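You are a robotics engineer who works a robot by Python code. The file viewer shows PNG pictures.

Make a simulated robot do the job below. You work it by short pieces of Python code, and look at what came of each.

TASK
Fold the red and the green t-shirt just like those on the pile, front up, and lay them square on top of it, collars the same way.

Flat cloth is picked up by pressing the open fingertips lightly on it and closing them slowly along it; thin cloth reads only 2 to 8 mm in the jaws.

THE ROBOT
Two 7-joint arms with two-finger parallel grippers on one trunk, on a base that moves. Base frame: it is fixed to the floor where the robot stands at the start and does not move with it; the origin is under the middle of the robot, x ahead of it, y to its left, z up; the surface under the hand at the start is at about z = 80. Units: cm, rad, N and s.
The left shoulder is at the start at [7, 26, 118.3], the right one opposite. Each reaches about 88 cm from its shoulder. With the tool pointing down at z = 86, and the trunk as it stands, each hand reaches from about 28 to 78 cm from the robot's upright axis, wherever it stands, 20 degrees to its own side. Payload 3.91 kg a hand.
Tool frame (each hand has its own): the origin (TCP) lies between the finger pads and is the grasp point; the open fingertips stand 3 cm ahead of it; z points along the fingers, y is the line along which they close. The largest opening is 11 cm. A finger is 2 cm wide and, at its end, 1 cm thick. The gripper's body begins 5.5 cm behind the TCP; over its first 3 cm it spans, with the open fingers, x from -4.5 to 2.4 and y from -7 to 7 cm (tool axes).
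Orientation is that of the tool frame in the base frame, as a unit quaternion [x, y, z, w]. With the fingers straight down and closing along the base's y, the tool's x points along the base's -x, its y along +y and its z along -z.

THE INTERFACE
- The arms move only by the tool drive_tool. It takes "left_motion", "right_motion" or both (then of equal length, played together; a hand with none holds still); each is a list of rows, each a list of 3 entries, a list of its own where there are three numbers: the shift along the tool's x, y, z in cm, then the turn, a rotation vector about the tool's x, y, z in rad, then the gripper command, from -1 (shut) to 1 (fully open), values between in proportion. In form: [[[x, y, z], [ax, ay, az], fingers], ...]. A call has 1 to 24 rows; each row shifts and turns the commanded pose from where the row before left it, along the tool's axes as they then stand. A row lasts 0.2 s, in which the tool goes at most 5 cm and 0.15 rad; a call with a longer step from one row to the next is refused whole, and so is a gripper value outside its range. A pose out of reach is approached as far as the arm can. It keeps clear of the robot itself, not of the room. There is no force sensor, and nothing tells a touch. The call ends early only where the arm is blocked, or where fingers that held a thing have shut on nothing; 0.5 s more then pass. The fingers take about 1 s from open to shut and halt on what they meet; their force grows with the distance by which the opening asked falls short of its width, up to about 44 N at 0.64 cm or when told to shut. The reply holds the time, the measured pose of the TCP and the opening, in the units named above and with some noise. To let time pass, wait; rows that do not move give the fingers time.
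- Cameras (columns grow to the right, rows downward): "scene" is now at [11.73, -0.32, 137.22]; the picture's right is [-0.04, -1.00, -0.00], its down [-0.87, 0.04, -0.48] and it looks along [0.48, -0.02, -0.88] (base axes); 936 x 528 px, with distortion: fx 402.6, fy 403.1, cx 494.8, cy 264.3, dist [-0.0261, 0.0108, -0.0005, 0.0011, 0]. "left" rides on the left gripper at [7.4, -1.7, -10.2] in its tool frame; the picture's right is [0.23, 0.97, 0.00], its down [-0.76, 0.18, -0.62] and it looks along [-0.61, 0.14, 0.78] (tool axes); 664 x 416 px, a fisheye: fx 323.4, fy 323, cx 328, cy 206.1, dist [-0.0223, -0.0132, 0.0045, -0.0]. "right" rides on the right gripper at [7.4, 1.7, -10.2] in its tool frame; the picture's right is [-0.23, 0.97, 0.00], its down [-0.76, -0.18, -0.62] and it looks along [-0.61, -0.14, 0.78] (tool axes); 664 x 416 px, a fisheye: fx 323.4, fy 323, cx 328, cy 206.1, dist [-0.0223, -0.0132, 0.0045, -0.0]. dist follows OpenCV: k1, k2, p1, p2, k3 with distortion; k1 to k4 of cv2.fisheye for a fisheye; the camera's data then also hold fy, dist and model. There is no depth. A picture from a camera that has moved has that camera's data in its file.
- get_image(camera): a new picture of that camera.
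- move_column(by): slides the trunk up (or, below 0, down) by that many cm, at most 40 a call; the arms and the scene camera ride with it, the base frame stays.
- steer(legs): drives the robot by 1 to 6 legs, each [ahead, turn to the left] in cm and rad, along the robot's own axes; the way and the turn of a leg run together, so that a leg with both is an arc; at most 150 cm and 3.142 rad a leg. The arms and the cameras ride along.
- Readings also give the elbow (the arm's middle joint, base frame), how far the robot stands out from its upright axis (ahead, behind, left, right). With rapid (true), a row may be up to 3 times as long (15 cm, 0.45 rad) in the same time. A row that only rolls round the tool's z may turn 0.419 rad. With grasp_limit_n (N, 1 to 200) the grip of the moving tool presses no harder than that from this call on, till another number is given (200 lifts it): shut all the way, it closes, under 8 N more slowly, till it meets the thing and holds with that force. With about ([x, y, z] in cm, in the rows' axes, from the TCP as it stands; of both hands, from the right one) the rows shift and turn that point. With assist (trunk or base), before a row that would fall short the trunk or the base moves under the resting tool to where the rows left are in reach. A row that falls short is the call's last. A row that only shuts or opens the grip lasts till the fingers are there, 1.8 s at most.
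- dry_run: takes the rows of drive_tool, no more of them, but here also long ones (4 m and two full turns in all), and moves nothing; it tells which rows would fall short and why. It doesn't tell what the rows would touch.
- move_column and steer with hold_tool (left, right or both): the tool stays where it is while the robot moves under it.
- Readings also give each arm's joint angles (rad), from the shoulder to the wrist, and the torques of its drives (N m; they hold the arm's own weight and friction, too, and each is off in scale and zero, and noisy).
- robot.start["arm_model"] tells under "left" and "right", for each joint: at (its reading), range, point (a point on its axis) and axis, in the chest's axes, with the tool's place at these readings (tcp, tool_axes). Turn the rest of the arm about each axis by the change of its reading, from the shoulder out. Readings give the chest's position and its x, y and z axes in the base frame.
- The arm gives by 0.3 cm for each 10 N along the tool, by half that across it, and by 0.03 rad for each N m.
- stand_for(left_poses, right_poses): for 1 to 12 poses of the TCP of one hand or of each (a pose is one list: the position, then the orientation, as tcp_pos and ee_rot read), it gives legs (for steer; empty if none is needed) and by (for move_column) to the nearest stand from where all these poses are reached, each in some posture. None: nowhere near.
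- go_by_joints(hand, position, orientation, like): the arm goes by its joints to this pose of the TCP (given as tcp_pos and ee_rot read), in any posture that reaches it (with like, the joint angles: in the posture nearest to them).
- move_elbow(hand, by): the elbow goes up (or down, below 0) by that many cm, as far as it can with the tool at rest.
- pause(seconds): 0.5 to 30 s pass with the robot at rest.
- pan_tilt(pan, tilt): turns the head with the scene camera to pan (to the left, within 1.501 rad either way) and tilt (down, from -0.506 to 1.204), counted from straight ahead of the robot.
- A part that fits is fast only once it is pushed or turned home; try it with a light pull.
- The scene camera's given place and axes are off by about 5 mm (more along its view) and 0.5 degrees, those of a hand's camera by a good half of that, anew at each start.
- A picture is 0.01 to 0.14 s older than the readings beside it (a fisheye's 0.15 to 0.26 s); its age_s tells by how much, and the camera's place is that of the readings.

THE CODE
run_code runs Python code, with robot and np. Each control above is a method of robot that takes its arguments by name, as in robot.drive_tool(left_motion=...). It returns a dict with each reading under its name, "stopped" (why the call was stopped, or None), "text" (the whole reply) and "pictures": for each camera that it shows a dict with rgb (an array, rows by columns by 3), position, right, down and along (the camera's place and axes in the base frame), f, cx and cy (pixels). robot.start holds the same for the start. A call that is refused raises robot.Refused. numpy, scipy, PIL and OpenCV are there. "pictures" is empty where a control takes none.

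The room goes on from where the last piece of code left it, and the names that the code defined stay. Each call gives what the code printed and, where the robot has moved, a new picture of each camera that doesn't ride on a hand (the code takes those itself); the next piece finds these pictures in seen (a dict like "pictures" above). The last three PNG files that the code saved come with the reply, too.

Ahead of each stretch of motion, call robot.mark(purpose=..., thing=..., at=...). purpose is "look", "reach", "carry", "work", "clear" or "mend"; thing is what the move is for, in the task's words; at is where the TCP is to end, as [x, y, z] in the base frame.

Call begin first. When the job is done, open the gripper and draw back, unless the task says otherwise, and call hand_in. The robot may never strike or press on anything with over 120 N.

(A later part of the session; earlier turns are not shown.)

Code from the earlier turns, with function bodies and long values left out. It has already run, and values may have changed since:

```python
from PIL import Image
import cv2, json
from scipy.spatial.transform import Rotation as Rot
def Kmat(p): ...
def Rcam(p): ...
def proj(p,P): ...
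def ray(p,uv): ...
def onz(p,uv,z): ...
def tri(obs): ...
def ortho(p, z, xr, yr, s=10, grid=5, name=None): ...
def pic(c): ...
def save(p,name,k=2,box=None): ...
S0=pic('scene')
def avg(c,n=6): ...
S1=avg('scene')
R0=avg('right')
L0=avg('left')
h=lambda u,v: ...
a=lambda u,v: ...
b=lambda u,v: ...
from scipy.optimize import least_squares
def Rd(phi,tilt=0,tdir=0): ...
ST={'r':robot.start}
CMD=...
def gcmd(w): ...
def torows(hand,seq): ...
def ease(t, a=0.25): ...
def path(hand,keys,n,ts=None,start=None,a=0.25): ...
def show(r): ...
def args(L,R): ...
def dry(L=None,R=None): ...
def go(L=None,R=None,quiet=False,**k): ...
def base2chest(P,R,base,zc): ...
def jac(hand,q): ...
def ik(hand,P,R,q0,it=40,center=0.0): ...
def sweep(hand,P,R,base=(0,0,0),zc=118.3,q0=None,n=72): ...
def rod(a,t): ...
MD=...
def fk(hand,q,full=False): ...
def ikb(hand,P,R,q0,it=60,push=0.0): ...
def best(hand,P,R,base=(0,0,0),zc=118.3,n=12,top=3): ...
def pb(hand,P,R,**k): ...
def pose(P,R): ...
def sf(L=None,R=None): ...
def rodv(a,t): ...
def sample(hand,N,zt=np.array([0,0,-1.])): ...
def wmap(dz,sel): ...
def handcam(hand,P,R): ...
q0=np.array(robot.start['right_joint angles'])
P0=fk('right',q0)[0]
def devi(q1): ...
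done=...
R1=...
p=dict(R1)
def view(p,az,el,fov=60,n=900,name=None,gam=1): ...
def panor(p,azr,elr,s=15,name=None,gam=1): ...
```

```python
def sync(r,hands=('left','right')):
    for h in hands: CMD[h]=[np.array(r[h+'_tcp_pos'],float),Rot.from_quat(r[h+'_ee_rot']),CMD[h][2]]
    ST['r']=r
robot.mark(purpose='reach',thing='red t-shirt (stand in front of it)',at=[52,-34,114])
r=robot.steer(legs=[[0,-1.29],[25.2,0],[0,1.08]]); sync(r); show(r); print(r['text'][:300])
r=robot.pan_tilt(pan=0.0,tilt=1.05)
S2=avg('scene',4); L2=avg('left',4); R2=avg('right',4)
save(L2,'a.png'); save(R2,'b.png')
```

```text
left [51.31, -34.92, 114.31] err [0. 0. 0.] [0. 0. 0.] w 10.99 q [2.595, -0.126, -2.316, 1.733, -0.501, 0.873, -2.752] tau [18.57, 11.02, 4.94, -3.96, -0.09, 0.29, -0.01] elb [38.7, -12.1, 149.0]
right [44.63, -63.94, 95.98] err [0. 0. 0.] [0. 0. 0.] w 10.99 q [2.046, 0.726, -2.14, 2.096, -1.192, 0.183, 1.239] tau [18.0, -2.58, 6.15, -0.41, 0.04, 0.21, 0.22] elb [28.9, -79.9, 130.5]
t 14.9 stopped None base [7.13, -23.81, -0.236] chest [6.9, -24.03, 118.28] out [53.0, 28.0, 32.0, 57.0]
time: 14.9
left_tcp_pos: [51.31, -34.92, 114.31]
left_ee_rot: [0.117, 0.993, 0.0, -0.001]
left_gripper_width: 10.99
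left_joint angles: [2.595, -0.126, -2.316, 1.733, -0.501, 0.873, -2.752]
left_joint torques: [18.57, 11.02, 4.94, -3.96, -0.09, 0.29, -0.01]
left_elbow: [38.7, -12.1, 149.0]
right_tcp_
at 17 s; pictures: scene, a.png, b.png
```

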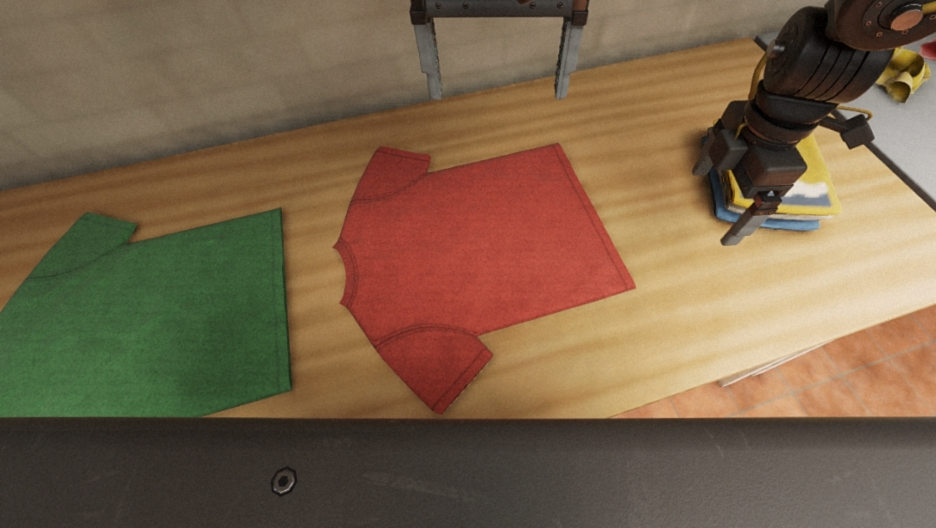

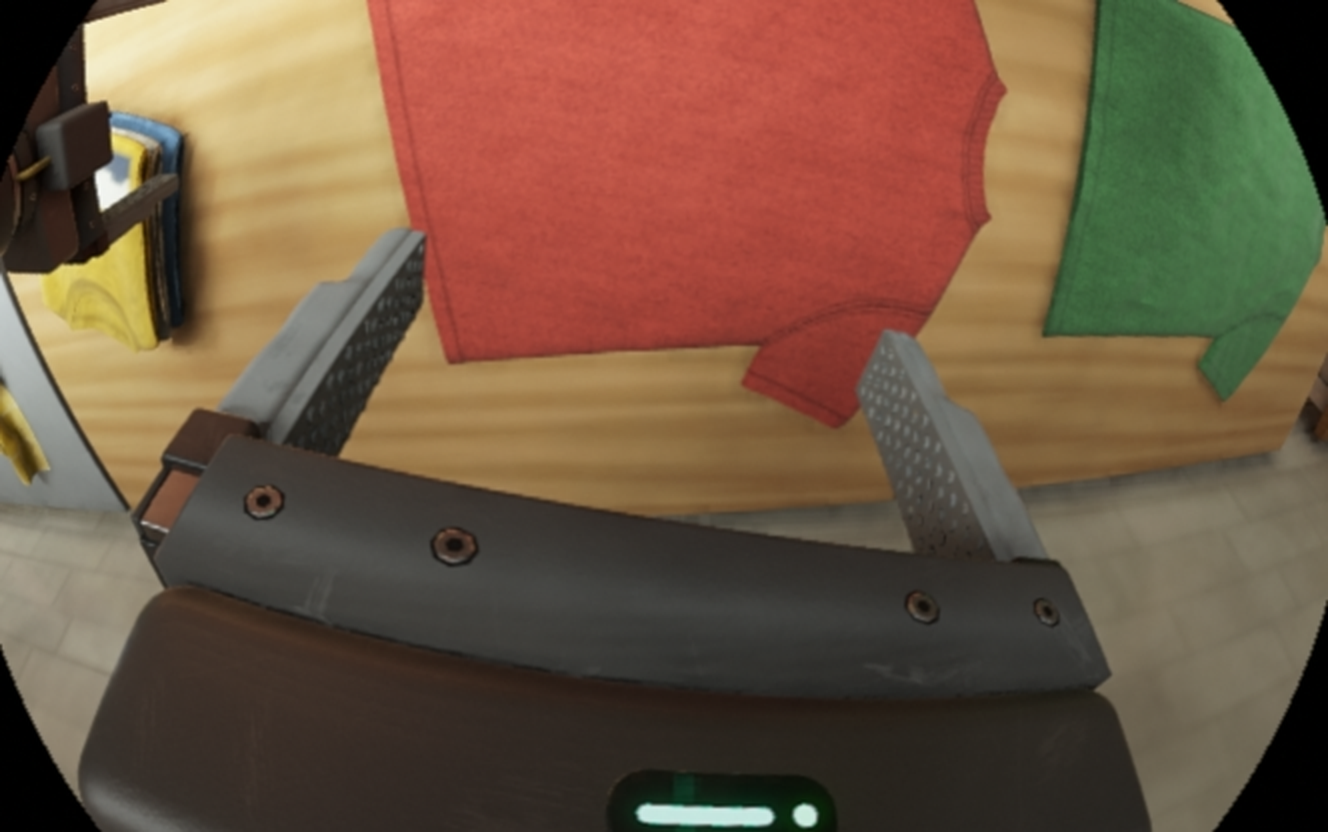

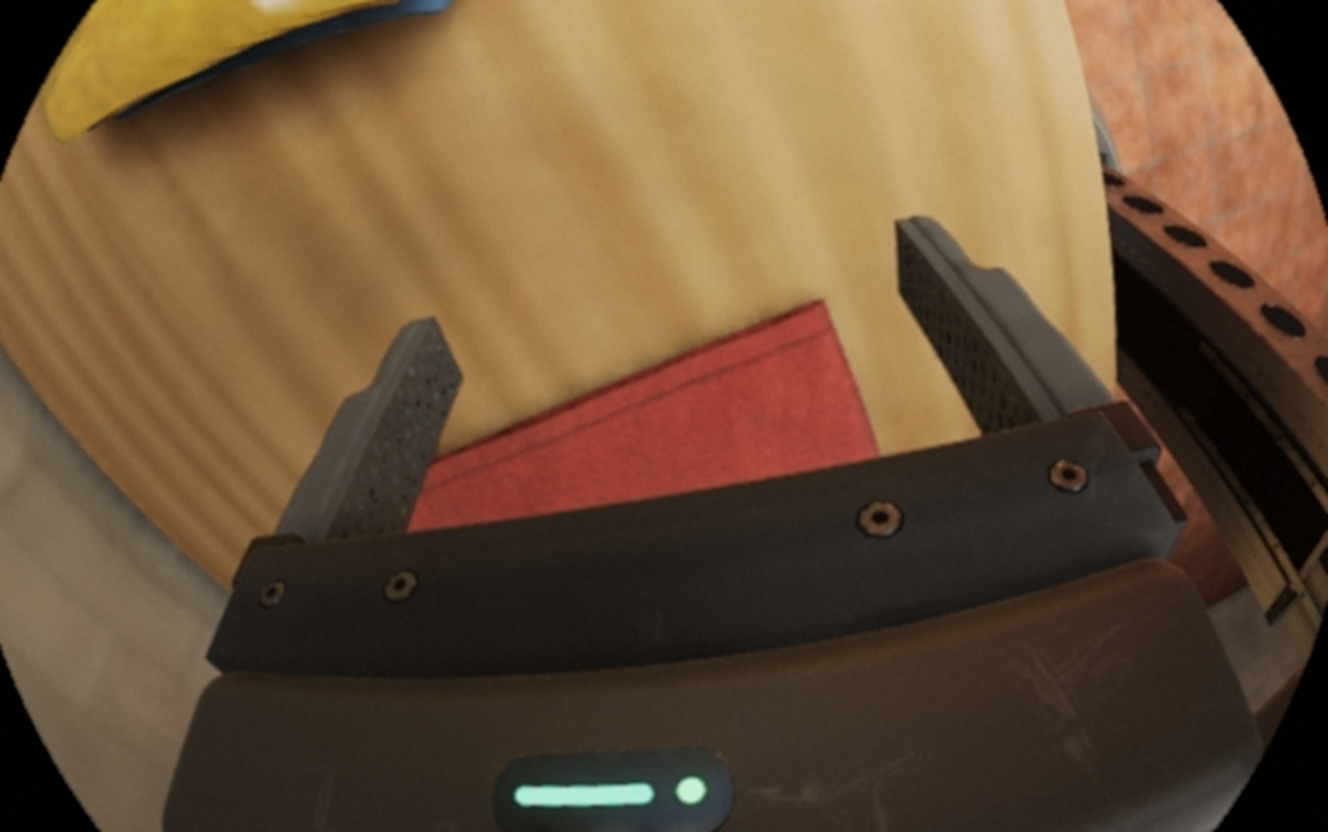

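```python
def cidx(rgb,col):
    a=rgb.astype(np.float32)+4
    return np.log(a[...,0]/a[...,1]) if col=='r' else np.log(a[...,1]/a[...,0])
def patch(p,c,z,half=3.0,s=15):
    g=np.arange(-half*s,half*s+1)/s; X,Y=np.meshgrid(c[0]-g,c[1]-g,indexing='ij')
    uv=proj(p,np.stack([X.ravel(),Y.ravel(),np.full(X.size,z)],1)).astype(np.float32)
    return cv2.remap(p['rgb'],uv[:,0].reshape(X.shape),uv[:,1].reshape(X.shape),cv2.INTER_CUBIC)
views={'S0':S0,'S1':S1,'S2':S2,'L0':L0,'L2':L2,'R0':R0,'R1':R1,'R2':R2}
corners={'rHn':((40.5,-55),'r','S0 S1 S2 R0 R2'),'rHf':((73.5,-53),'r','S0 S1 S2 R0 L0 L2'),'rNn':((48.7,-9.3),'r','S0 S1 S2 R0 L0 L2'),'rNf':((59.4,-8.7),'r','S0 S1 S2 R0 L0 L2'),
 'rCn':((35.5,-30.3),'r','S0 S1 S2 R1'),'rAn':((38.7,-28.8),'r','S0 S1 S2 R1'),'rCf':((76.3,-27.6),'r','S0 S1 S2 R1 L2'),'rAf':((71.8,-26.4),'r','S0 S1 S2 R1 L2'),'rTf':((81,-19),'r','S0 S1 S2 R1 L2 L0'),'rTn':((29,-21.7),'r','S0 S1 S2'),
 'gHf':((70,0.1),'g','S0 S1 S2 R0 L0 L2'),'gHn':((37,-1.9),'g','S0 S2'),'gNf':((55.8,43.8),'g','S0 L0'),'gNn':((45.3,43.2),'g','S0 L0'),'gAn':((35.2,23.9),'g','S0 L0'),'gCn':((31.8,22.3),'g','S0 L0')}
def maskp(im,col):
    a=im.astype(np.float32); 
    # unmix against wood by chroma
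    v=(a[...,0]-a[...,1]*1.0)/(a.sum(-1)+10); v=cv2.GaussianBlur(v,(0,0),1.5)
    if col=='g': v=-v
    lo,hi=np.percentile(v,[8,92]); return np.clip((v-(lo+hi)/2)/(hi-lo)*2.5+.5,0,1).astype(np.float32)
OBS=[];tiles=[]
for k,(c,col,vs) in corners.items():
    vs=vs.split(); refv='S2' if 'S2' in vs else 'S0'
    ref=maskp(patch(views[refv],c,80.8,3.6),col)[24:-24,24:-24]; row=[]
    for v in vs:
        im=patch(views[v],c,80.8,3.6); m=maskp(im,col); sc=cv2.matchTemplate(m,ref,cv2.TM_SQDIFF)
        i,j=np.unravel_index(sc.argmin(),sc.shape)
        w=np.array([c[0]-(i-24)/15,c[1]-(j-24)/15,80.8]); OBS.append((k,v,proj(views[v],w)[0]))
        im=im.copy(); cv2.circle(im,(j+30,i+30),3,(0,255,255),-1); cv2.putText(im,k+v,(0,10),0,.4,(255,255,255)); row.append(im)
    tiles.append(np.hstack(row+[np.zeros_like(row[0])]*(6-len(row))))
Image.fromarray(np.hstack([np.vstack(tiles[:8]),np.vstack(tiles[8:])])).save('a.png')
```

```text
at 17 s; pictures: a.png
```

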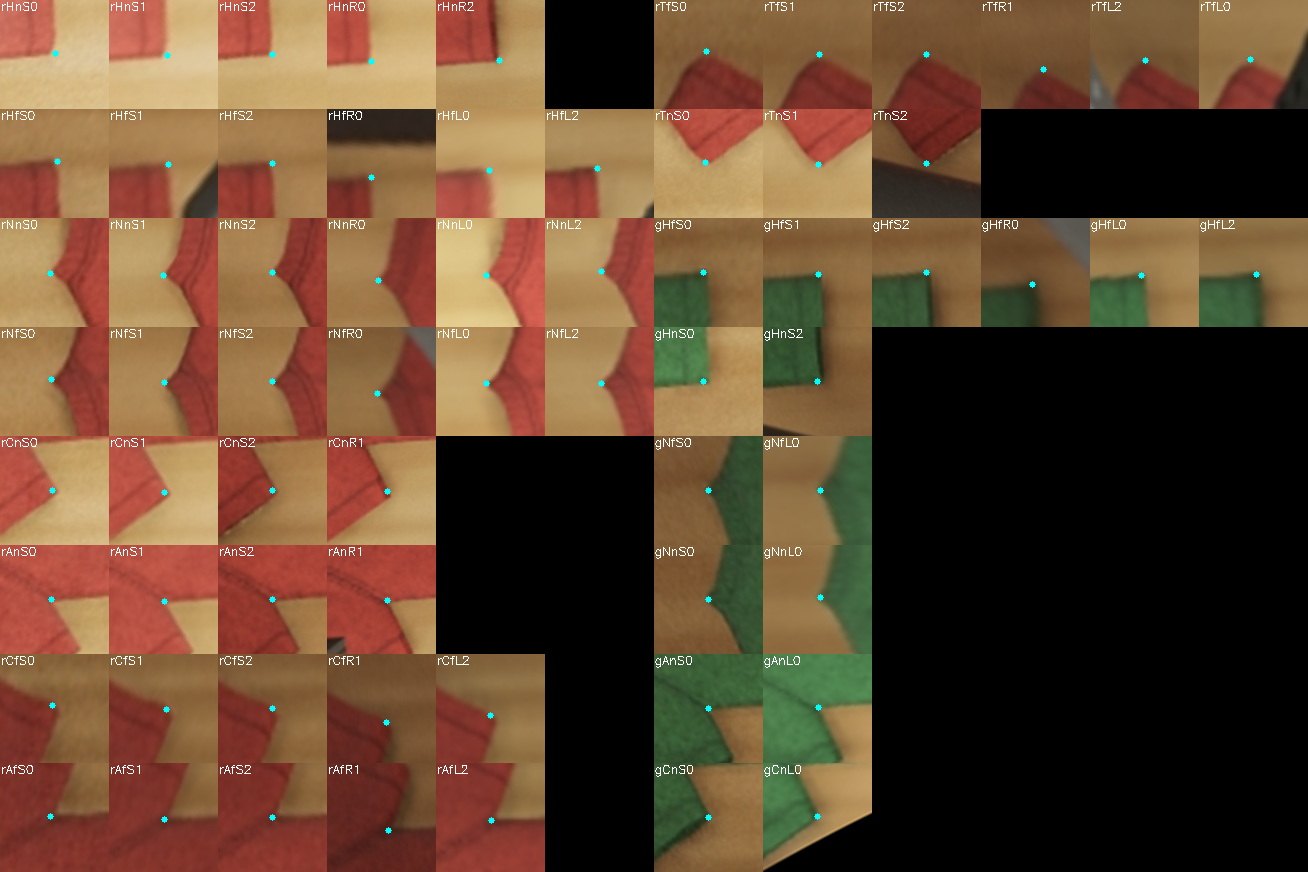

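```python
CAL={'S':np.zeros(6),'L':np.zeros(6),'R':np.zeros(6)}
def corr(p,c,off=None):
    q=dict(p); R=Rcam(p); q['position']=p['position']+c[:3]@R
    R2=Rot.from_rotvec(c[3:]).as_matrix().T@R; q['right'],q['down'],q['along']=R2
    if off is not None: q['position']=q['position']+off
    return q
names=list(corners)
def unpack(x):
    return {'S':x[0:6],'L':x[6:12],'R':x[12:18]},x[18],np.r_[x[19:21],0],x[21:].reshape(-1,3)
EXTRA=[]
def resid(x):
    cal,z,off,P=unpack(x); r=[]
    for k,v,uv in OBS:
        p=corr(views[v],cal[v[0]],off if v[1]=='2' else None); r+=list((proj(p,P[names.index(k)])[0]-uv)/0.6)
    for v,X,uv,sg in EXTRA:
        r+=list((proj(corr(views[v],cal[v[0]]),X)[0]-uv)/sg)
    r+=list(cal['S']/[.3,.3,.5,.006,.006,.006])+list(cal['L']/[.2,.2,.3,.004,.004,.004])+list(cal['R']/[.2,.2,.3,.004,.004,.004])+list(off[:2]/0.2)+list((P[:,2]-z)/0.1)
    return np.array(r)
x0=np.r_[np.zeros(18),80.8,0,0,np.array([list(corners[k][0])+[80.8] for k in names]).ravel()]
sol=least_squares(resid,x0,loss='soft_l1'); cal,z,off,P=unpack(sol.x); cov=np.linalg.inv(sol.jac.T@sol.jac)
print(sol.cost,len(sol.fun),'z',z,np.sqrt(cov[18,18]),off); print({k:v.round(4) for k,v in cal.items()})
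for k,p in zip(names,P): print(k,p.round(2))
def tips(hand,r,w=None):
    w=w or r[hand+'_gripper_width']; R=Rot.from_quat(r[hand+'_ee_rot'])
    return np.array(r[hand+'_tcp_pos'])+R.apply([[x,s*(w/2+t),3] for s in (-1,1) for t in (0,1) for x in (1,-1)])
def marked(p,X,k=8,half=30):
    uv=proj(p,X); c=uv.mean(0).round().astype(int); a=p['rgb'][max(c[1]-half,0):c[1]+half,c[0]-half:c[0]+half]
    a=cv2.resize((255*(a/255.)**.7).astype(np.uint8),None,fx=k,fy=k,interpolation=cv2.INTER_CUBIC)
    for u in uv: cv2.circle(a,tuple(((u-[c[0]-half,max(c[1]-half,0)]+.5)*k-.5).round().astype(int).tolist()),3,(0,255,255),-1)
    return a
T=[marked(corr(views[v],cal[v[0]]),tips(h,robot.start)[i:i+4],7,28) for v,h in (('L0','left'),('R0','right'),('S0','left'),('S1','right')) for i in (0,4)]
Image.fromarray(np.vstack([np.hstack(T[:4]),np.hstack(T[4:])])).save('a.png')
```

```text
11.897526985191105 168 z 80.30770787863835 0.21050306220037798 [ 0.08710137 -0.04751755  0.        ]
{'S': array([ 0.1123,  0.0298, -0.106 , -0.0041, -0.0045, -0.0012]), 'L': array([-0.0181,  0.0228, -0.0514, -0.0008,  0.0057, -0.0024]), 'R': array([-0.1608,  0.3797,  0.0769, -0.0023, -0.0007, -0.0012])}
rHn [ 40.5  -54.98  80.38]
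rHf [ 73.63 -52.91  80.35]
rNn [48.73 -8.92 80.26]
rNf [59.49 -8.29 80.33]
rCn [ 35.45 -30.17  80.31]
rAn [ 38.7  -28.62  80.28]
rCf [ 76.44 -27.29  80.34]
rAf [ 72.06 -26.11  80.22]
rTf [ 81.22 -18.62  80.33]
rTn [ 28.93 -21.51  80.31]
gHf [70.17  0.64 80.29]
gHn [36.92 -1.43 80.29]
gNf [55.8  44.49 80.31]
gNn [45.25 43.88 80.29]
gAn [35.06 24.31 80.3 ]
gCn [31.63 22.7  80.31]
at 17 s; pictures: a.png
```

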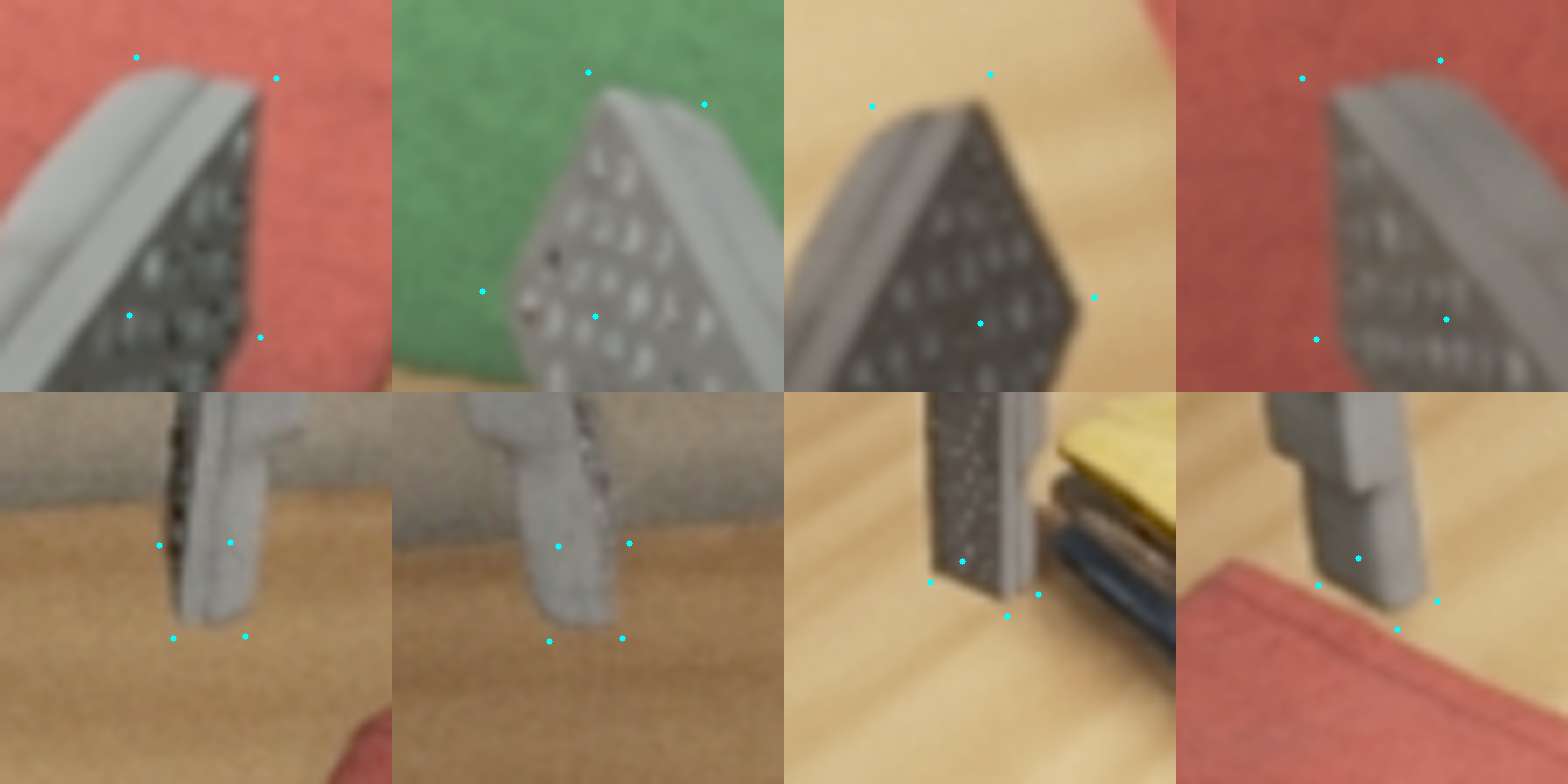

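```python
TO=[('L0','left',-1,1,(276,78),(259,88)),('L0','left',-1,-1,(260,337),(245,335)),('L0','left',1,1,(588,72),(607,88)),('L0','left',1,-1,(482,291),(505,293)),
('R0','right',-1,1,(990,74),(979,98)),('R0','right',-1,-1,(1094,297),(1081,313)),('R0','right',1,1,(1302,78),(1328,90)),('R0','right',1,-1,(1316,339),(1340,350)),
('S0','left',-1,1,(173,638),(180,624)),('S0','left',1,1,(622,638),(615,624)),('S1','right',-1,-1,(930,582),(932,570)),('S1','right',-1,1,(1007,616),(1006,599))]
def tp(h,s,x,zt=3,hw=1): return np.array(robot.start[h+'_tcp_pos'])+Rot.from_quat(robot.start[h+'_ee_rot']).apply([x*hw,s*5.495,zt])
TU=[proj(corr(views[v],cal[v[0]]),tp(h,s,x))[0]+(np.array(b)-a)/7 for v,h,s,x,a,b in TO]
def resid2(x):
    EXTRA.clear()
    for (v,h,s,xx,a,b),uv in zip(TO,TU): EXTRA.append((v,tp(h,s,xx,x[-2],x[-1]),uv,0.8))
    return resid(x[:-2])
sol2=least_squares(resid2,np.r_[sol.x,2.7,1],loss='soft_l1'); CAL,z,off,P=unpack(sol2.x[:-2]); cov=np.linalg.inv(sol2.jac.T@sol2.jac)
print(sol2.cost,'z',z,np.sqrt(cov[18,18]),'tip',sol2.x[-2:],np.sqrt(cov[-2,-2]),off); print({k:v.round(4) for k,v in CAL.items()})
CP=dict(zip(names,P))
for k in names: print(k,CP[k].round(2))
def cpic(c,n=3): return corr(avg(c,n),CAL[c[0].upper()])
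S2c=corr(S2,CAL['S']); ortho(S2c,80.3,(24,86),(-62,0),s=17,name='a.png')
```

```text
16.067947848651407 z 80.39903886488392 0.20340010183496376 tip [2.56850599 0.94634576] 0.18633706033488875 [ 0.0590437  -0.03283754  0.        ]
{'S': array([ 0.0646, -0.2073, -0.1653, -0.0063, -0.0041, -0.0009]), 'L': array([-0.0531,  0.2203, -0.0195,  0.0015,  0.0061, -0.0017]), 'R': array([-0.2079,  0.4973,  0.0787, -0.0009, -0.    , -0.0005])}
rHn [ 40.52 -54.96  80.5 ]
rHf [ 73.62 -52.88  80.43]
rNn [48.78 -8.91 80.34]
rNf [59.54 -8.28 80.41]
rCn [ 35.49 -30.14  80.42]
rAn [ 38.74 -28.59  80.39]
rCf [ 76.42 -27.27  80.43]
rAf [ 72.05 -26.1   80.31]
rTf [ 81.21 -18.61  80.4 ]
rTn [ 28.97 -21.49  80.41]
gHf [70.22  0.64 80.38]
gHn [36.98 -1.4  80.39]
gNf [55.87 44.48 80.4 ]
gNn [45.33 43.9  80.38]
gAn [35.14 24.34 80.39]
gCn [31.71 22.74 80.4 ]
at 17 s; pictures: a.png
```

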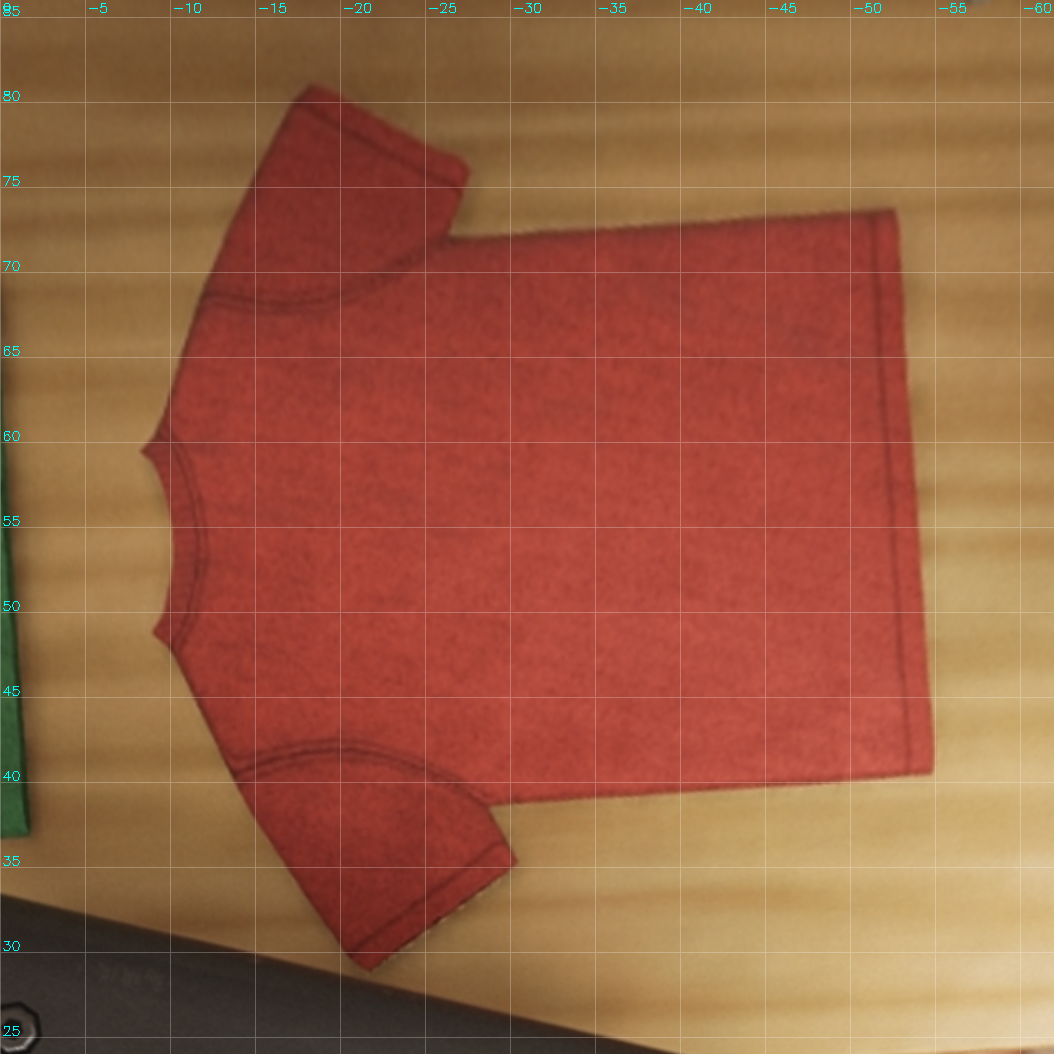

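```python
S1c=corr(S1,CAL['S']);R0c=corr(R0,CAL['R']);L2c=corr(L2,CAL['L']);R2c=corr(R2,CAL['R'])
a=lambda u,v:(480+(u+.5)/10-.5,140+(v+.5)/10-.5)
b=lambda u,v:(40+(u+.5)/8-.5,140+(v+.5)/8-.5)
for k,o in {'sun':[(S1c,a(700,402)),(R0c,b(460,597))],'printL':[(S1c,a(668,618)),(R0c,b(590,350))],'printR':[(S1c,a(1135,455)),(R0c,b(135,295))],'blue corner':[(S1c,a(595,825)),(R0c,b(765,185))]}.items():
    X,e=tri(o); print(k,X.round(2),e)
ims=[ortho(p,86.0,(38,72),(-102,-68),s=16) for p in (S1c,R0c,S2c,L2c,R2c)]
Image.fromarray(np.vstack([np.hstack(ims[:3]),np.hstack(ims[3:]+[ims[0]*0])])).save('a.png')
save(L2,'b.png',8,(10,40,120,190))
```

```text
sun [ 54.17 -83.61  86.24] [array([ 0., -0.]), array([ 0., -0.])]
printL [ 49.42 -74.78  86.52] [array([-0.2,  0.1]), array([-0.3,  0. ])]
printR [ 44.19 -87.5   86.7 ] [array([ 0., -0.]), array([ 0., -0.])]
blue corner [ 48.85 -71.52  82.81] [array([ 0.1, -0. ]), array([0.1, 0. ])]
at 17 s; pictures: a.png, b.png
```

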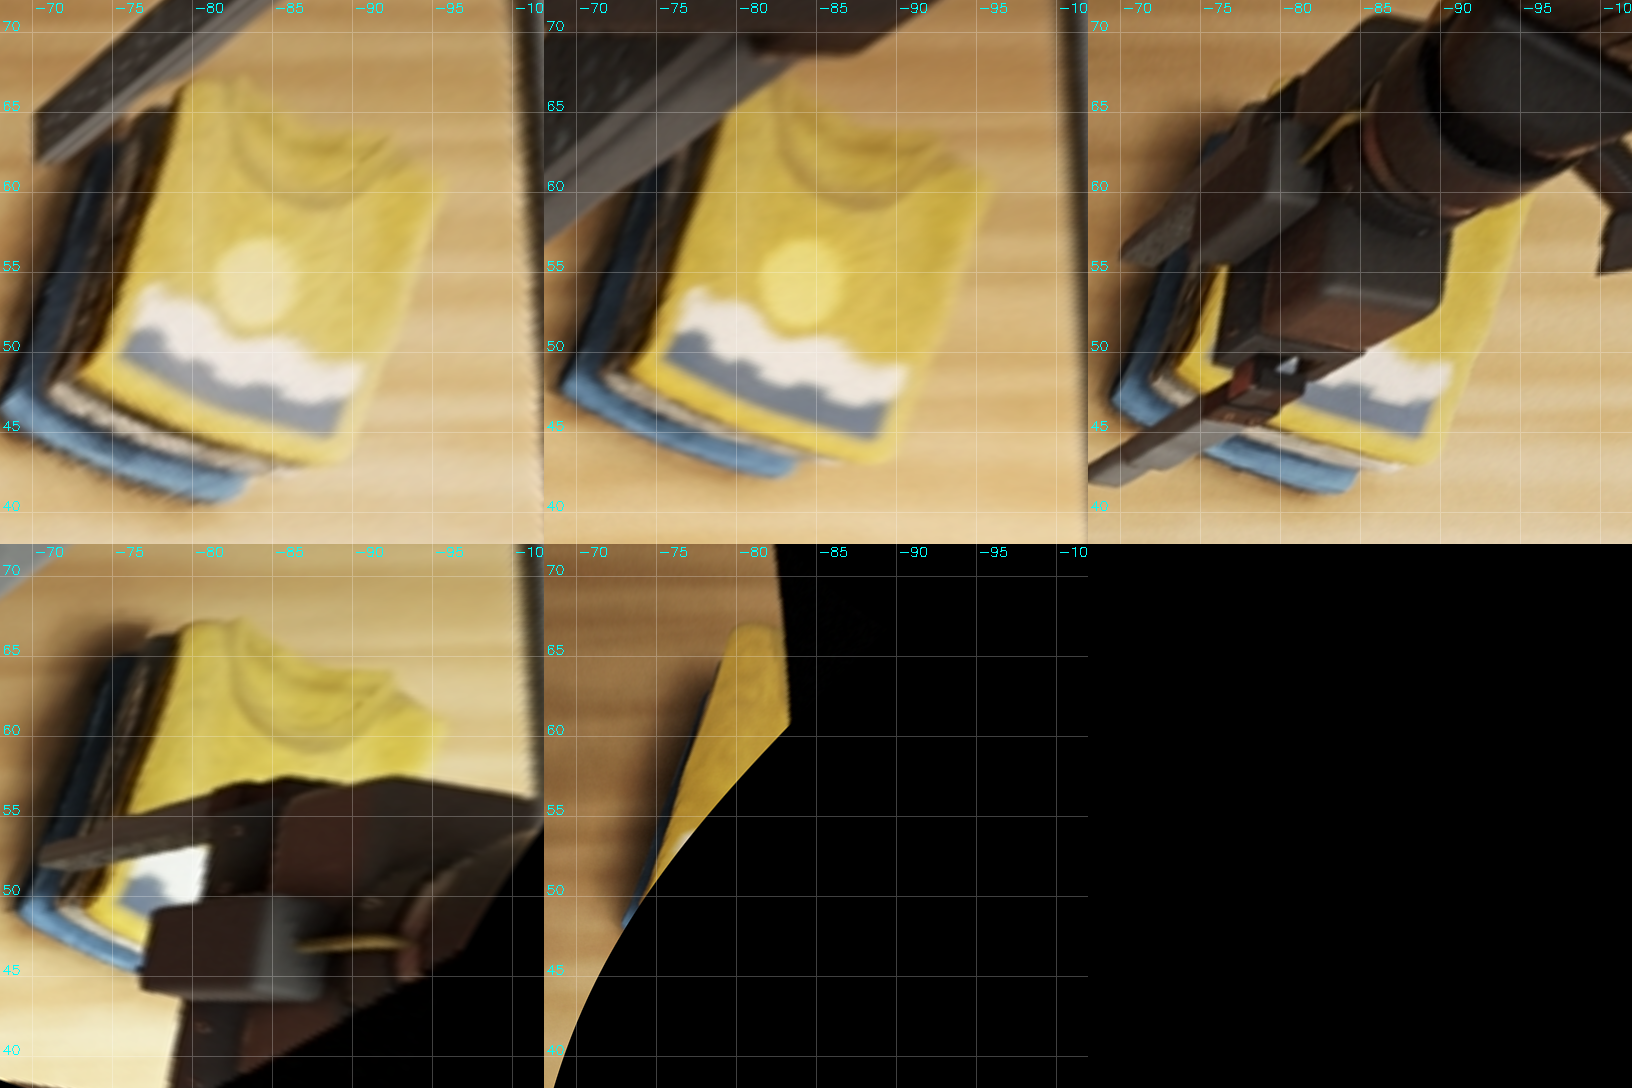

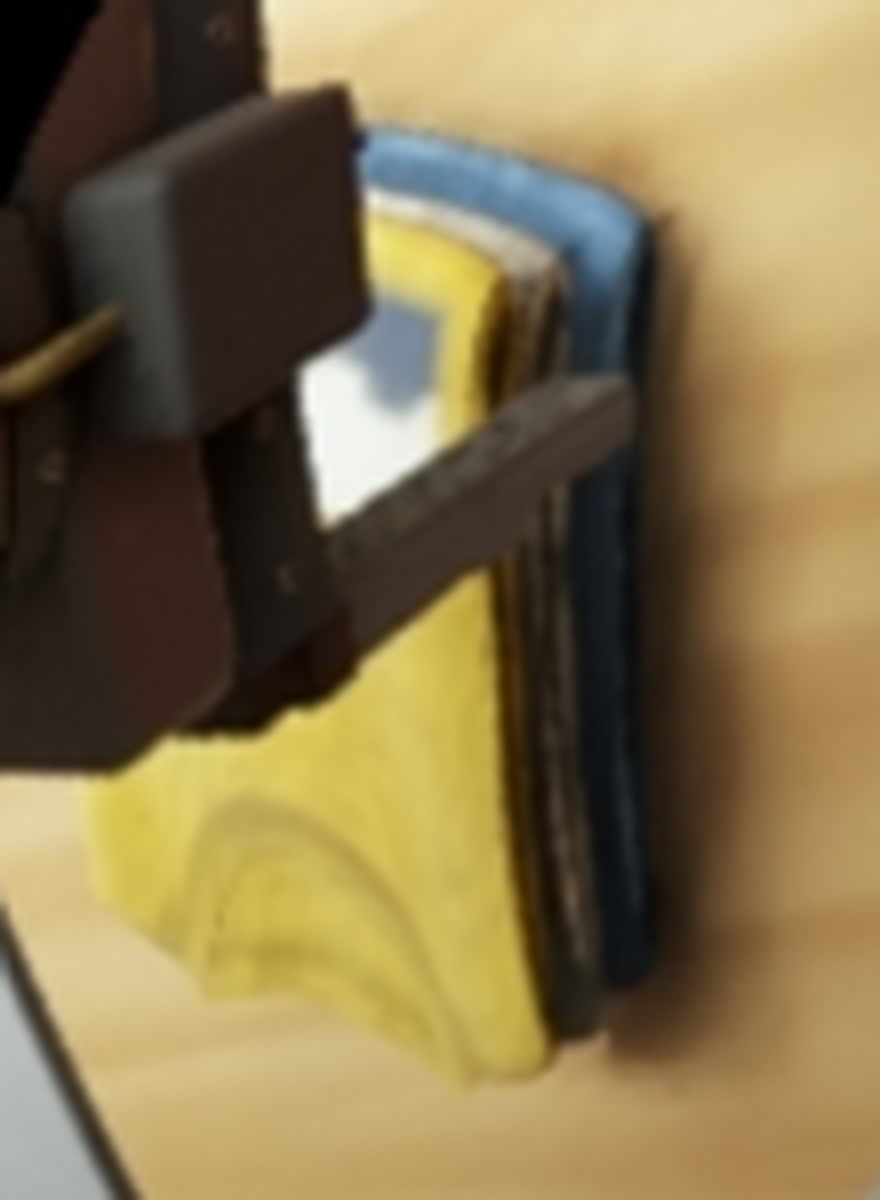

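```python
ZT=2.7; TAB=80.05
class Shirt:
    def __init__(s,N,H):
        s.N=np.array(N[:2],float); d=np.array(H[:2])-s.N; s.L=np.linalg.norm(d); s.u=d/s.L; s.v=np.array([-s.u[1],s.u[0]])
        s.au=np.degrees(np.arctan2(s.u[1],s.u[0])); s.av=s.au+90
    def w(s,a,b,h=0): return np.r_[s.N+a*s.u+b*s.v,TAB+h]
    def ab(s,P): d=np.array(P)[...,:2]-s.N; return np.stack([d@s.u,d@s.v],-1)
RED=Shirt((CP['rNn']+CP['rNf'])/2,(CP['rHn']+CP['rHf'])/2)
for k in names[:10]: print(k,RED.ab(CP[k]).round(1),end='; ')
def T(tip,R,w): return (np.array(tip)-R.apply([0,0,ZT]),R,w)
sh=RED; Rs=lambda t=0:Rd(sh.au,t,sh.av)   # t>0: fingers lean away from the robot
keysL=[T(sh.w(13.5,-21.3,3),Rs(),3.6),T(sh.w(13.5,-21.3,0.3),Rs(),3.6),T(sh.w(13.5,-19.8,0.3),Rs(),0),T(sh.w(13.5,-9,10),Rs(-10),0),T(sh.w(13.5,1.5,1.2),Rs(-25),0),T(sh.w(13.5,6,7),Rs(-20),3),T(sh.w(13.5,21.3,3),Rs(),3.6),T(sh.w(13.5,21.3,.3),Rs(),3.6),T(sh.w(13.5,9,10),Rs(10),0),T(sh.w(13.5,-1.5,1.5),Rs(30),0),T(sh.w(13.5,-6,7),Rs(30),0)]
keysR=[T(sh.w(43.9,-14.2,3),Rs(),3.6),T(sh.w(43.9,-14.2,0.3),Rs(),3.6),T(sh.w(43.9,-12.8,0.3),Rs(),0),T(sh.w(43.9,-9,4),Rs(-10),0),T(sh.w(43.9,-5.6,1.2),Rs(-25),0),T(sh.w(43.9,-1,7),Rs(-20),3),T(sh.w(43.9,14.2,3),Rs(),3.6),T(sh.w(43.9,14.2,.3),Rs(),3.6),T(sh.w(43.9,9,4),Rs(10),0),T(sh.w(43.9,5.6,1.5),Rs(30),0),T(sh.w(43.9,1,7),Rs(30),0)]
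print(); r=dry(keysL,keysR)
def base(): 
    r=ST['r']; return (r['chest position'][0],r['chest position'][1],r['robot x, y, heading'][2])
def track(hand,seq,b=None,zc=None,q0=None,push=0.1):
    b=b or base(); zc=zc or ST['r']['chest position'][2]; q=np.array(q0 if q0 is not None else ST['r'][hand+'_joint angles']); lo,hi=MD[hand][5]; out=[]
    for P,R,w in seq:
        Pc,Rc=base2chest(P,R,b,zc); q,e,el=ikb(hand,Pc,Rc,q,40,push); m=np.minimum(q-lo,hi-q); out.append((e,m.min(),m.argmin()+1,q))
    return out
for zc in (118.3,122,125):
  for h,k in (('left',keysL),('right',keysR)):
    print(zc,h,' '.join(f'{e:.1f}/{m:.2f}j{j}' for e,m,j,q in track(h,k,zc=zc)))
```

```text
rHn [ 45.4 -16.6]; rHf [45.4 16.6]; rNn [-0.  -5.4]; rNf [0.  5.4]; rCn [ 20.3 -20. ]; rAn [ 19.  -16.7]; rCf [20.1 21. ]; rAf [18.6 16.7]; rTf [11.7 26.4]; rTn [ 11.3 -26. ]; 
left_motion max step 35.43 1.869
right_motion max step 14.86 0.349
every row is in reach
118.3 left 0.0/0.06j4 0.0/0.11j4 0.0/0.13j4 0.0/0.35j4 0.0/0.41j3 0.0/0.38j3 0.0/0.35j5 0.0/0.36j5 0.0/0.40j5 0.0/0.21j5 0.0/0.11j4
118.3 right 0.0/0.35j4 0.0/0.39j4 0.0/0.41j5 0.0/0.38j5 0.0/0.25j3 0.0/0.24j3 0.0/0.08j3 0.0/0.02j3 0.0/0.44j5 0.0/0.57j5 0.0/0.49j4
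122 left 0.0/0.13j4 0.0/0.18j4 0.0/0.21j4 0.0/0.38j4 0.0/0.42j3 0.0/0.39j3 0.0/0.36j5 0.0/0.37j5 0.0/0.40j5 0.0/0.19j5 0.0/0.12j2
122 right 0.0/0.40j5 0.0/0.41j5 0.0/0.41j5 0.0/0.39j5 0.0/0.26j3 0.0/0.25j3 0.6/0.00j3 4.5/0.00j3 0.0/0.45j5 0.0/0.61j5 0.0/0.52j5
125 left 0.0/0.19j4 0.0/0.26j4 0.0/0.28j4 0.0/0.42j4 0.0/0.42j3 0.0/0.39j3 0.0/0.38j3 0.0/0.36j3 0.0/0.40j5 0.0/0.18j5 0.0/0.12j2
125 right 0.0/0.41j5 0.0/0.41j5 0.0/0.42j5 0.0/0.39j5 0.0/0.26j3 0.0/0.25j3 5.0/0.00j3 9.6/0.00j3 0.0/0.47j5 0.0/0.65j5 0.0/0.55j5
at 17 s; pictures: scene
```

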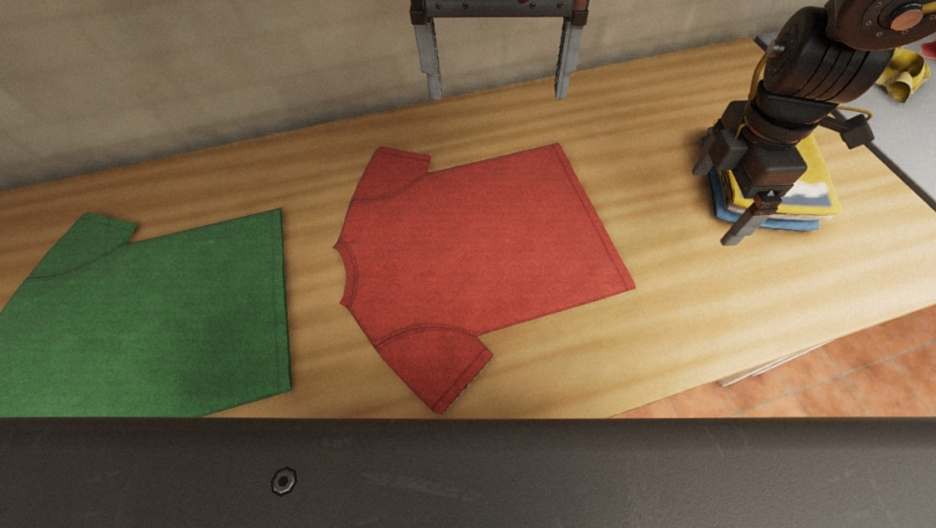

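```python
kL=T(sh.w(13.5,-21.3,2.0),Rs(),3.8); kR=T(sh.w(43.9,-14.2,2.0),Rs(),3.6)
Lp=path('left',[([40,-26.5,96],Rd(245),5),kL],21,ts=[0.68,1],a=0.2)
Rp=path('right',[([43.2,-55.5,90],Rd(269),5),kR],21,ts=[0.68,1],a=0.2)
r=dry(Lp,Rp)
if 'every row' in r['text']:
    robot.mark(purpose='reach',thing='red t-shirt: near sleeve and hem corner',at=kL[0].round(1).tolist())
    go(Lp,Rp)
    L3=cpic('left');R3=cpic('right'); save(L3,'a.png'); save(R3,'b.png')
```

```text
left_motion max step 2.49 0.12
right_motion max step 1.1 0.015
every row is in reach
left [33.74, -23.49, 84.73] err [-0.03 -0.06 -0.02] [-0.002  0.004 -0.002] w 4.0 q [1.778, -0.188, -2.152, 2.436, -0.986, -0.309, -0.374] tau [18.59, 3.42, 7.12, 2.17, 0.01, 0.16, -0.2] elb [52.8, -18.2, 124.2]
right [42.78, -53.3, 84.71] err [-0.02  0.01 -0.04] [-0.     0.003 -0.003] w 3.51 q [1.744, 0.463, -2.133, 2.149, -1.079, -0.12, 1.314] tau [19.39, 0.09, 5.82, 1.73, 0.01, 0.23, 0.23] elb [38.1, -73.2, 122.7]
t 21.4 stopped None base [7.13, -23.81, -0.236] chest [6.88, -24.05, 118.3] out [51.0, 28.0, 33.0, 48.0]
at 21 s; pictures: scene, a.png, b.png
```

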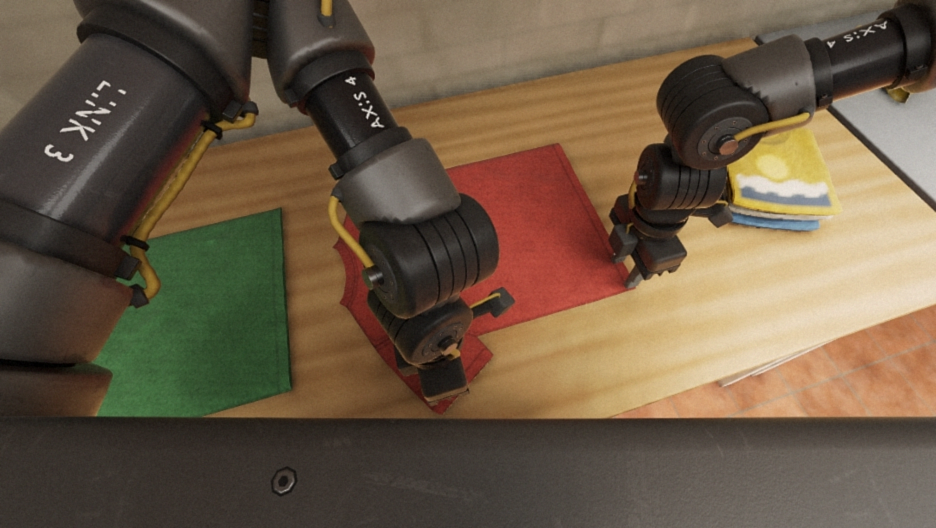

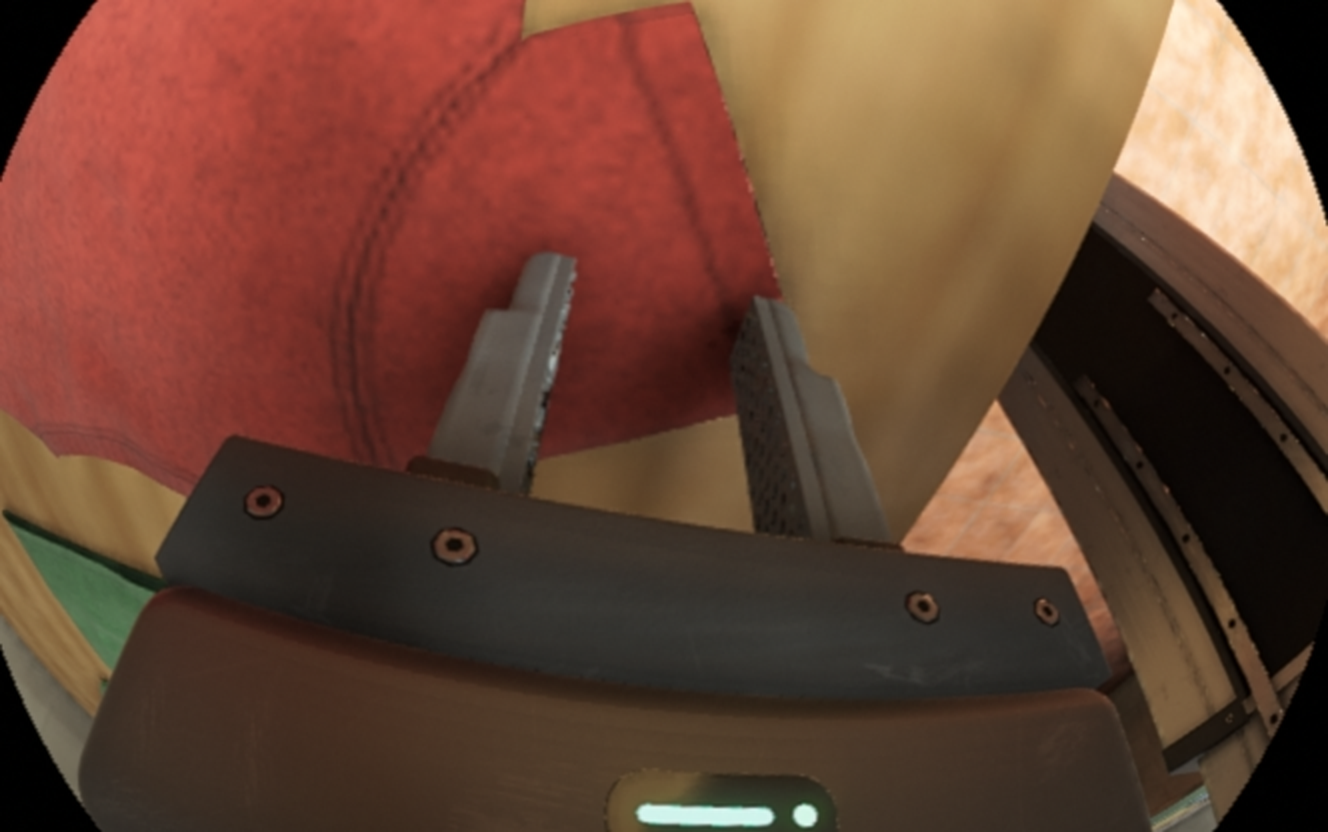

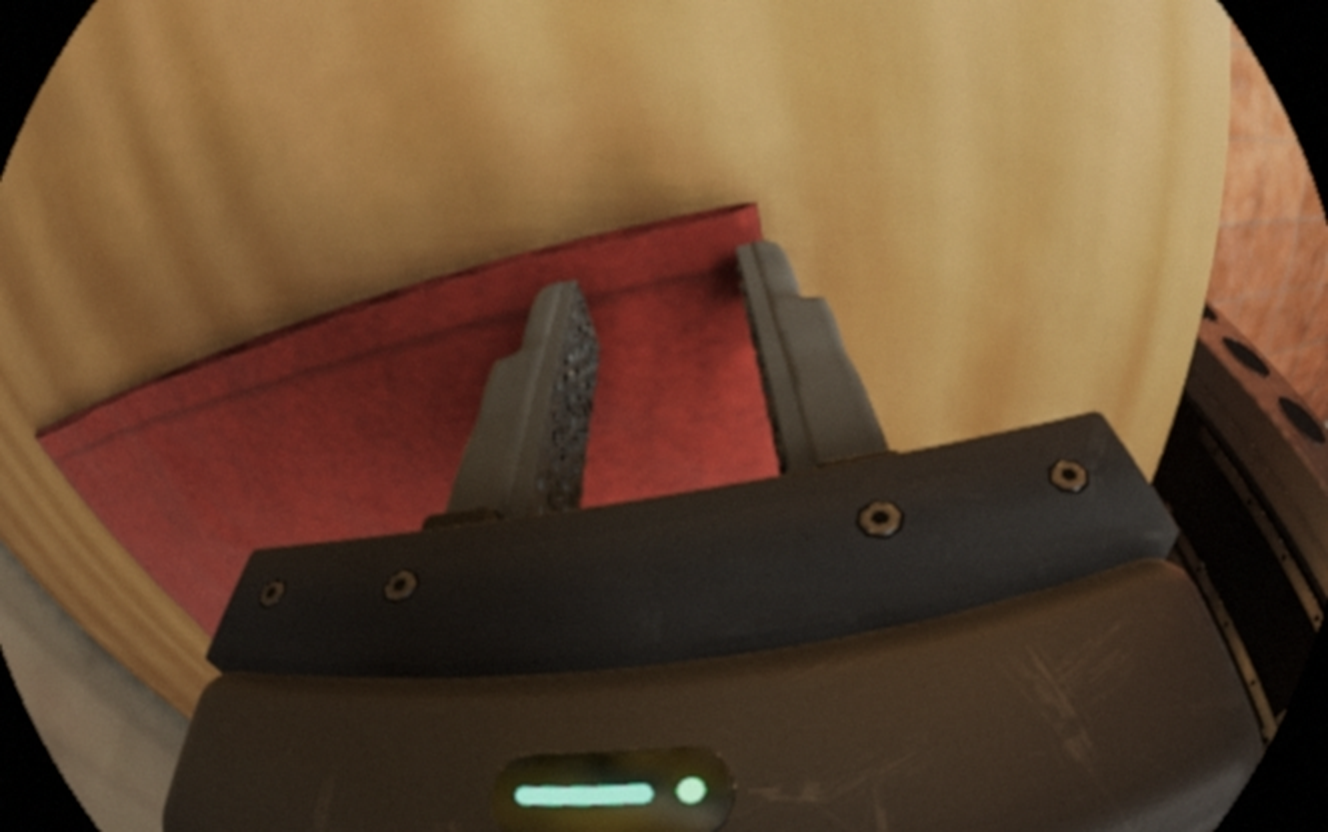

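```python
def force(hand,r,ref):
    q=np.array(r[hand+'_joint angles']); J=jac(hand,q)[2][:3]/100
    d=np.array(r[hand+'_joint torques'])-np.array(ref[hand+'_joint torques'])
    return -np.linalg.lstsq(J.T[:6],d[:6],rcond=None)[0]
def still(hand,n=1): return [tuple(CMD[hand])]*n
def rel(hand,d,w=None): return (CMD[hand][0]+np.array(d),CMD[hand][1],CMD[hand][2] if w is None else w)
def rep(r,ref):
    print(' | '.join(f"{h} z {CMD[h][0][2]:.2f} dz {r[h+'_tcp_pos'][2]-CMD[h][0][2]:+.2f} F {force(h,r,ref).round(1)} tau {r[h+'_joint torques']}" for h in ('left','right')))
robot.mark(purpose='reach',thing='red t-shirt: near sleeve and hem corner',at=sh.w(13.5,-21.3,2.9).round(1).tolist())
ref=go(path('left',[T(sh.w(13.5,-21.3,0.9),Rs(),3.8)],3),path('right',[T(sh.w(43.9,-14.2,0.9),Rs(),3.6)],3),quiet=True); rep(ref,ref)
for i in range(3):
    r=go([rel('left',[0,0,-0.2])],[rel('right',[0,0,-0.2])],quiet=True); rep(r,ref)
    if max(force(h,r,ref)[2] for h in ('left','right'))>6: break
print(robot.get_image(camera='left').keys())
L3=cpic('left');R3=cpic('right'); save(L3,'a.png',4,(200,50,460,280)); save(R3,'b.png',4,(200,50,460,280))
```

```text
left z 83.65 dz -0.07 F [-0. -0. -0.] tau [19.26, 2.68, 7.49, 2.4, -0.04, 0.27, -0.2] | right z 83.65 dz +0.02 F [-0. -0. -0.] tau [19.43, 1.0, 5.66, 1.65, -0.04, 0.26, 0.19]
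left z 83.45 dz -0.04 F [-0.3  0.1 -1.3] tau [19.84, 2.16, 7.5, 2.41, -0.14, 0.2, -0.15] | right z 83.45 dz +0.01 F [ 0.2 -1.   0.1] tau [19.57, 0.07, 5.55, 1.79, 0.03, 0.2, 0.21]
left z 83.25 dz +0.03 F [-0.6  0.1 -1.5] tau [19.69, 2.93, 7.78, 2.3, -0.16, 0.21, -0.08] | right z 83.25 dz +0.05 F [ 0.1 -1.   2.8] tau [18.66, 0.03, 5.04, 1.76, 0.04, 0.07, 0.22]
left z 83.05 dz +0.19 F [-0.4  1.5 10.6] tau [17.61, 1.68, 6.2, 1.13, 0.02, 0.13, -0.15] | right z 83.05 dz +0.21 F [ 0.9 -0.8  3.4] tau [18.13, 0.17, 4.79, 2.03, 0.03, 0.19, 0.29]
dict_keys(['stopped', 'text', 'taken', 'pictures'])
at 25 s; pictures: scene, a.png, b.png
```

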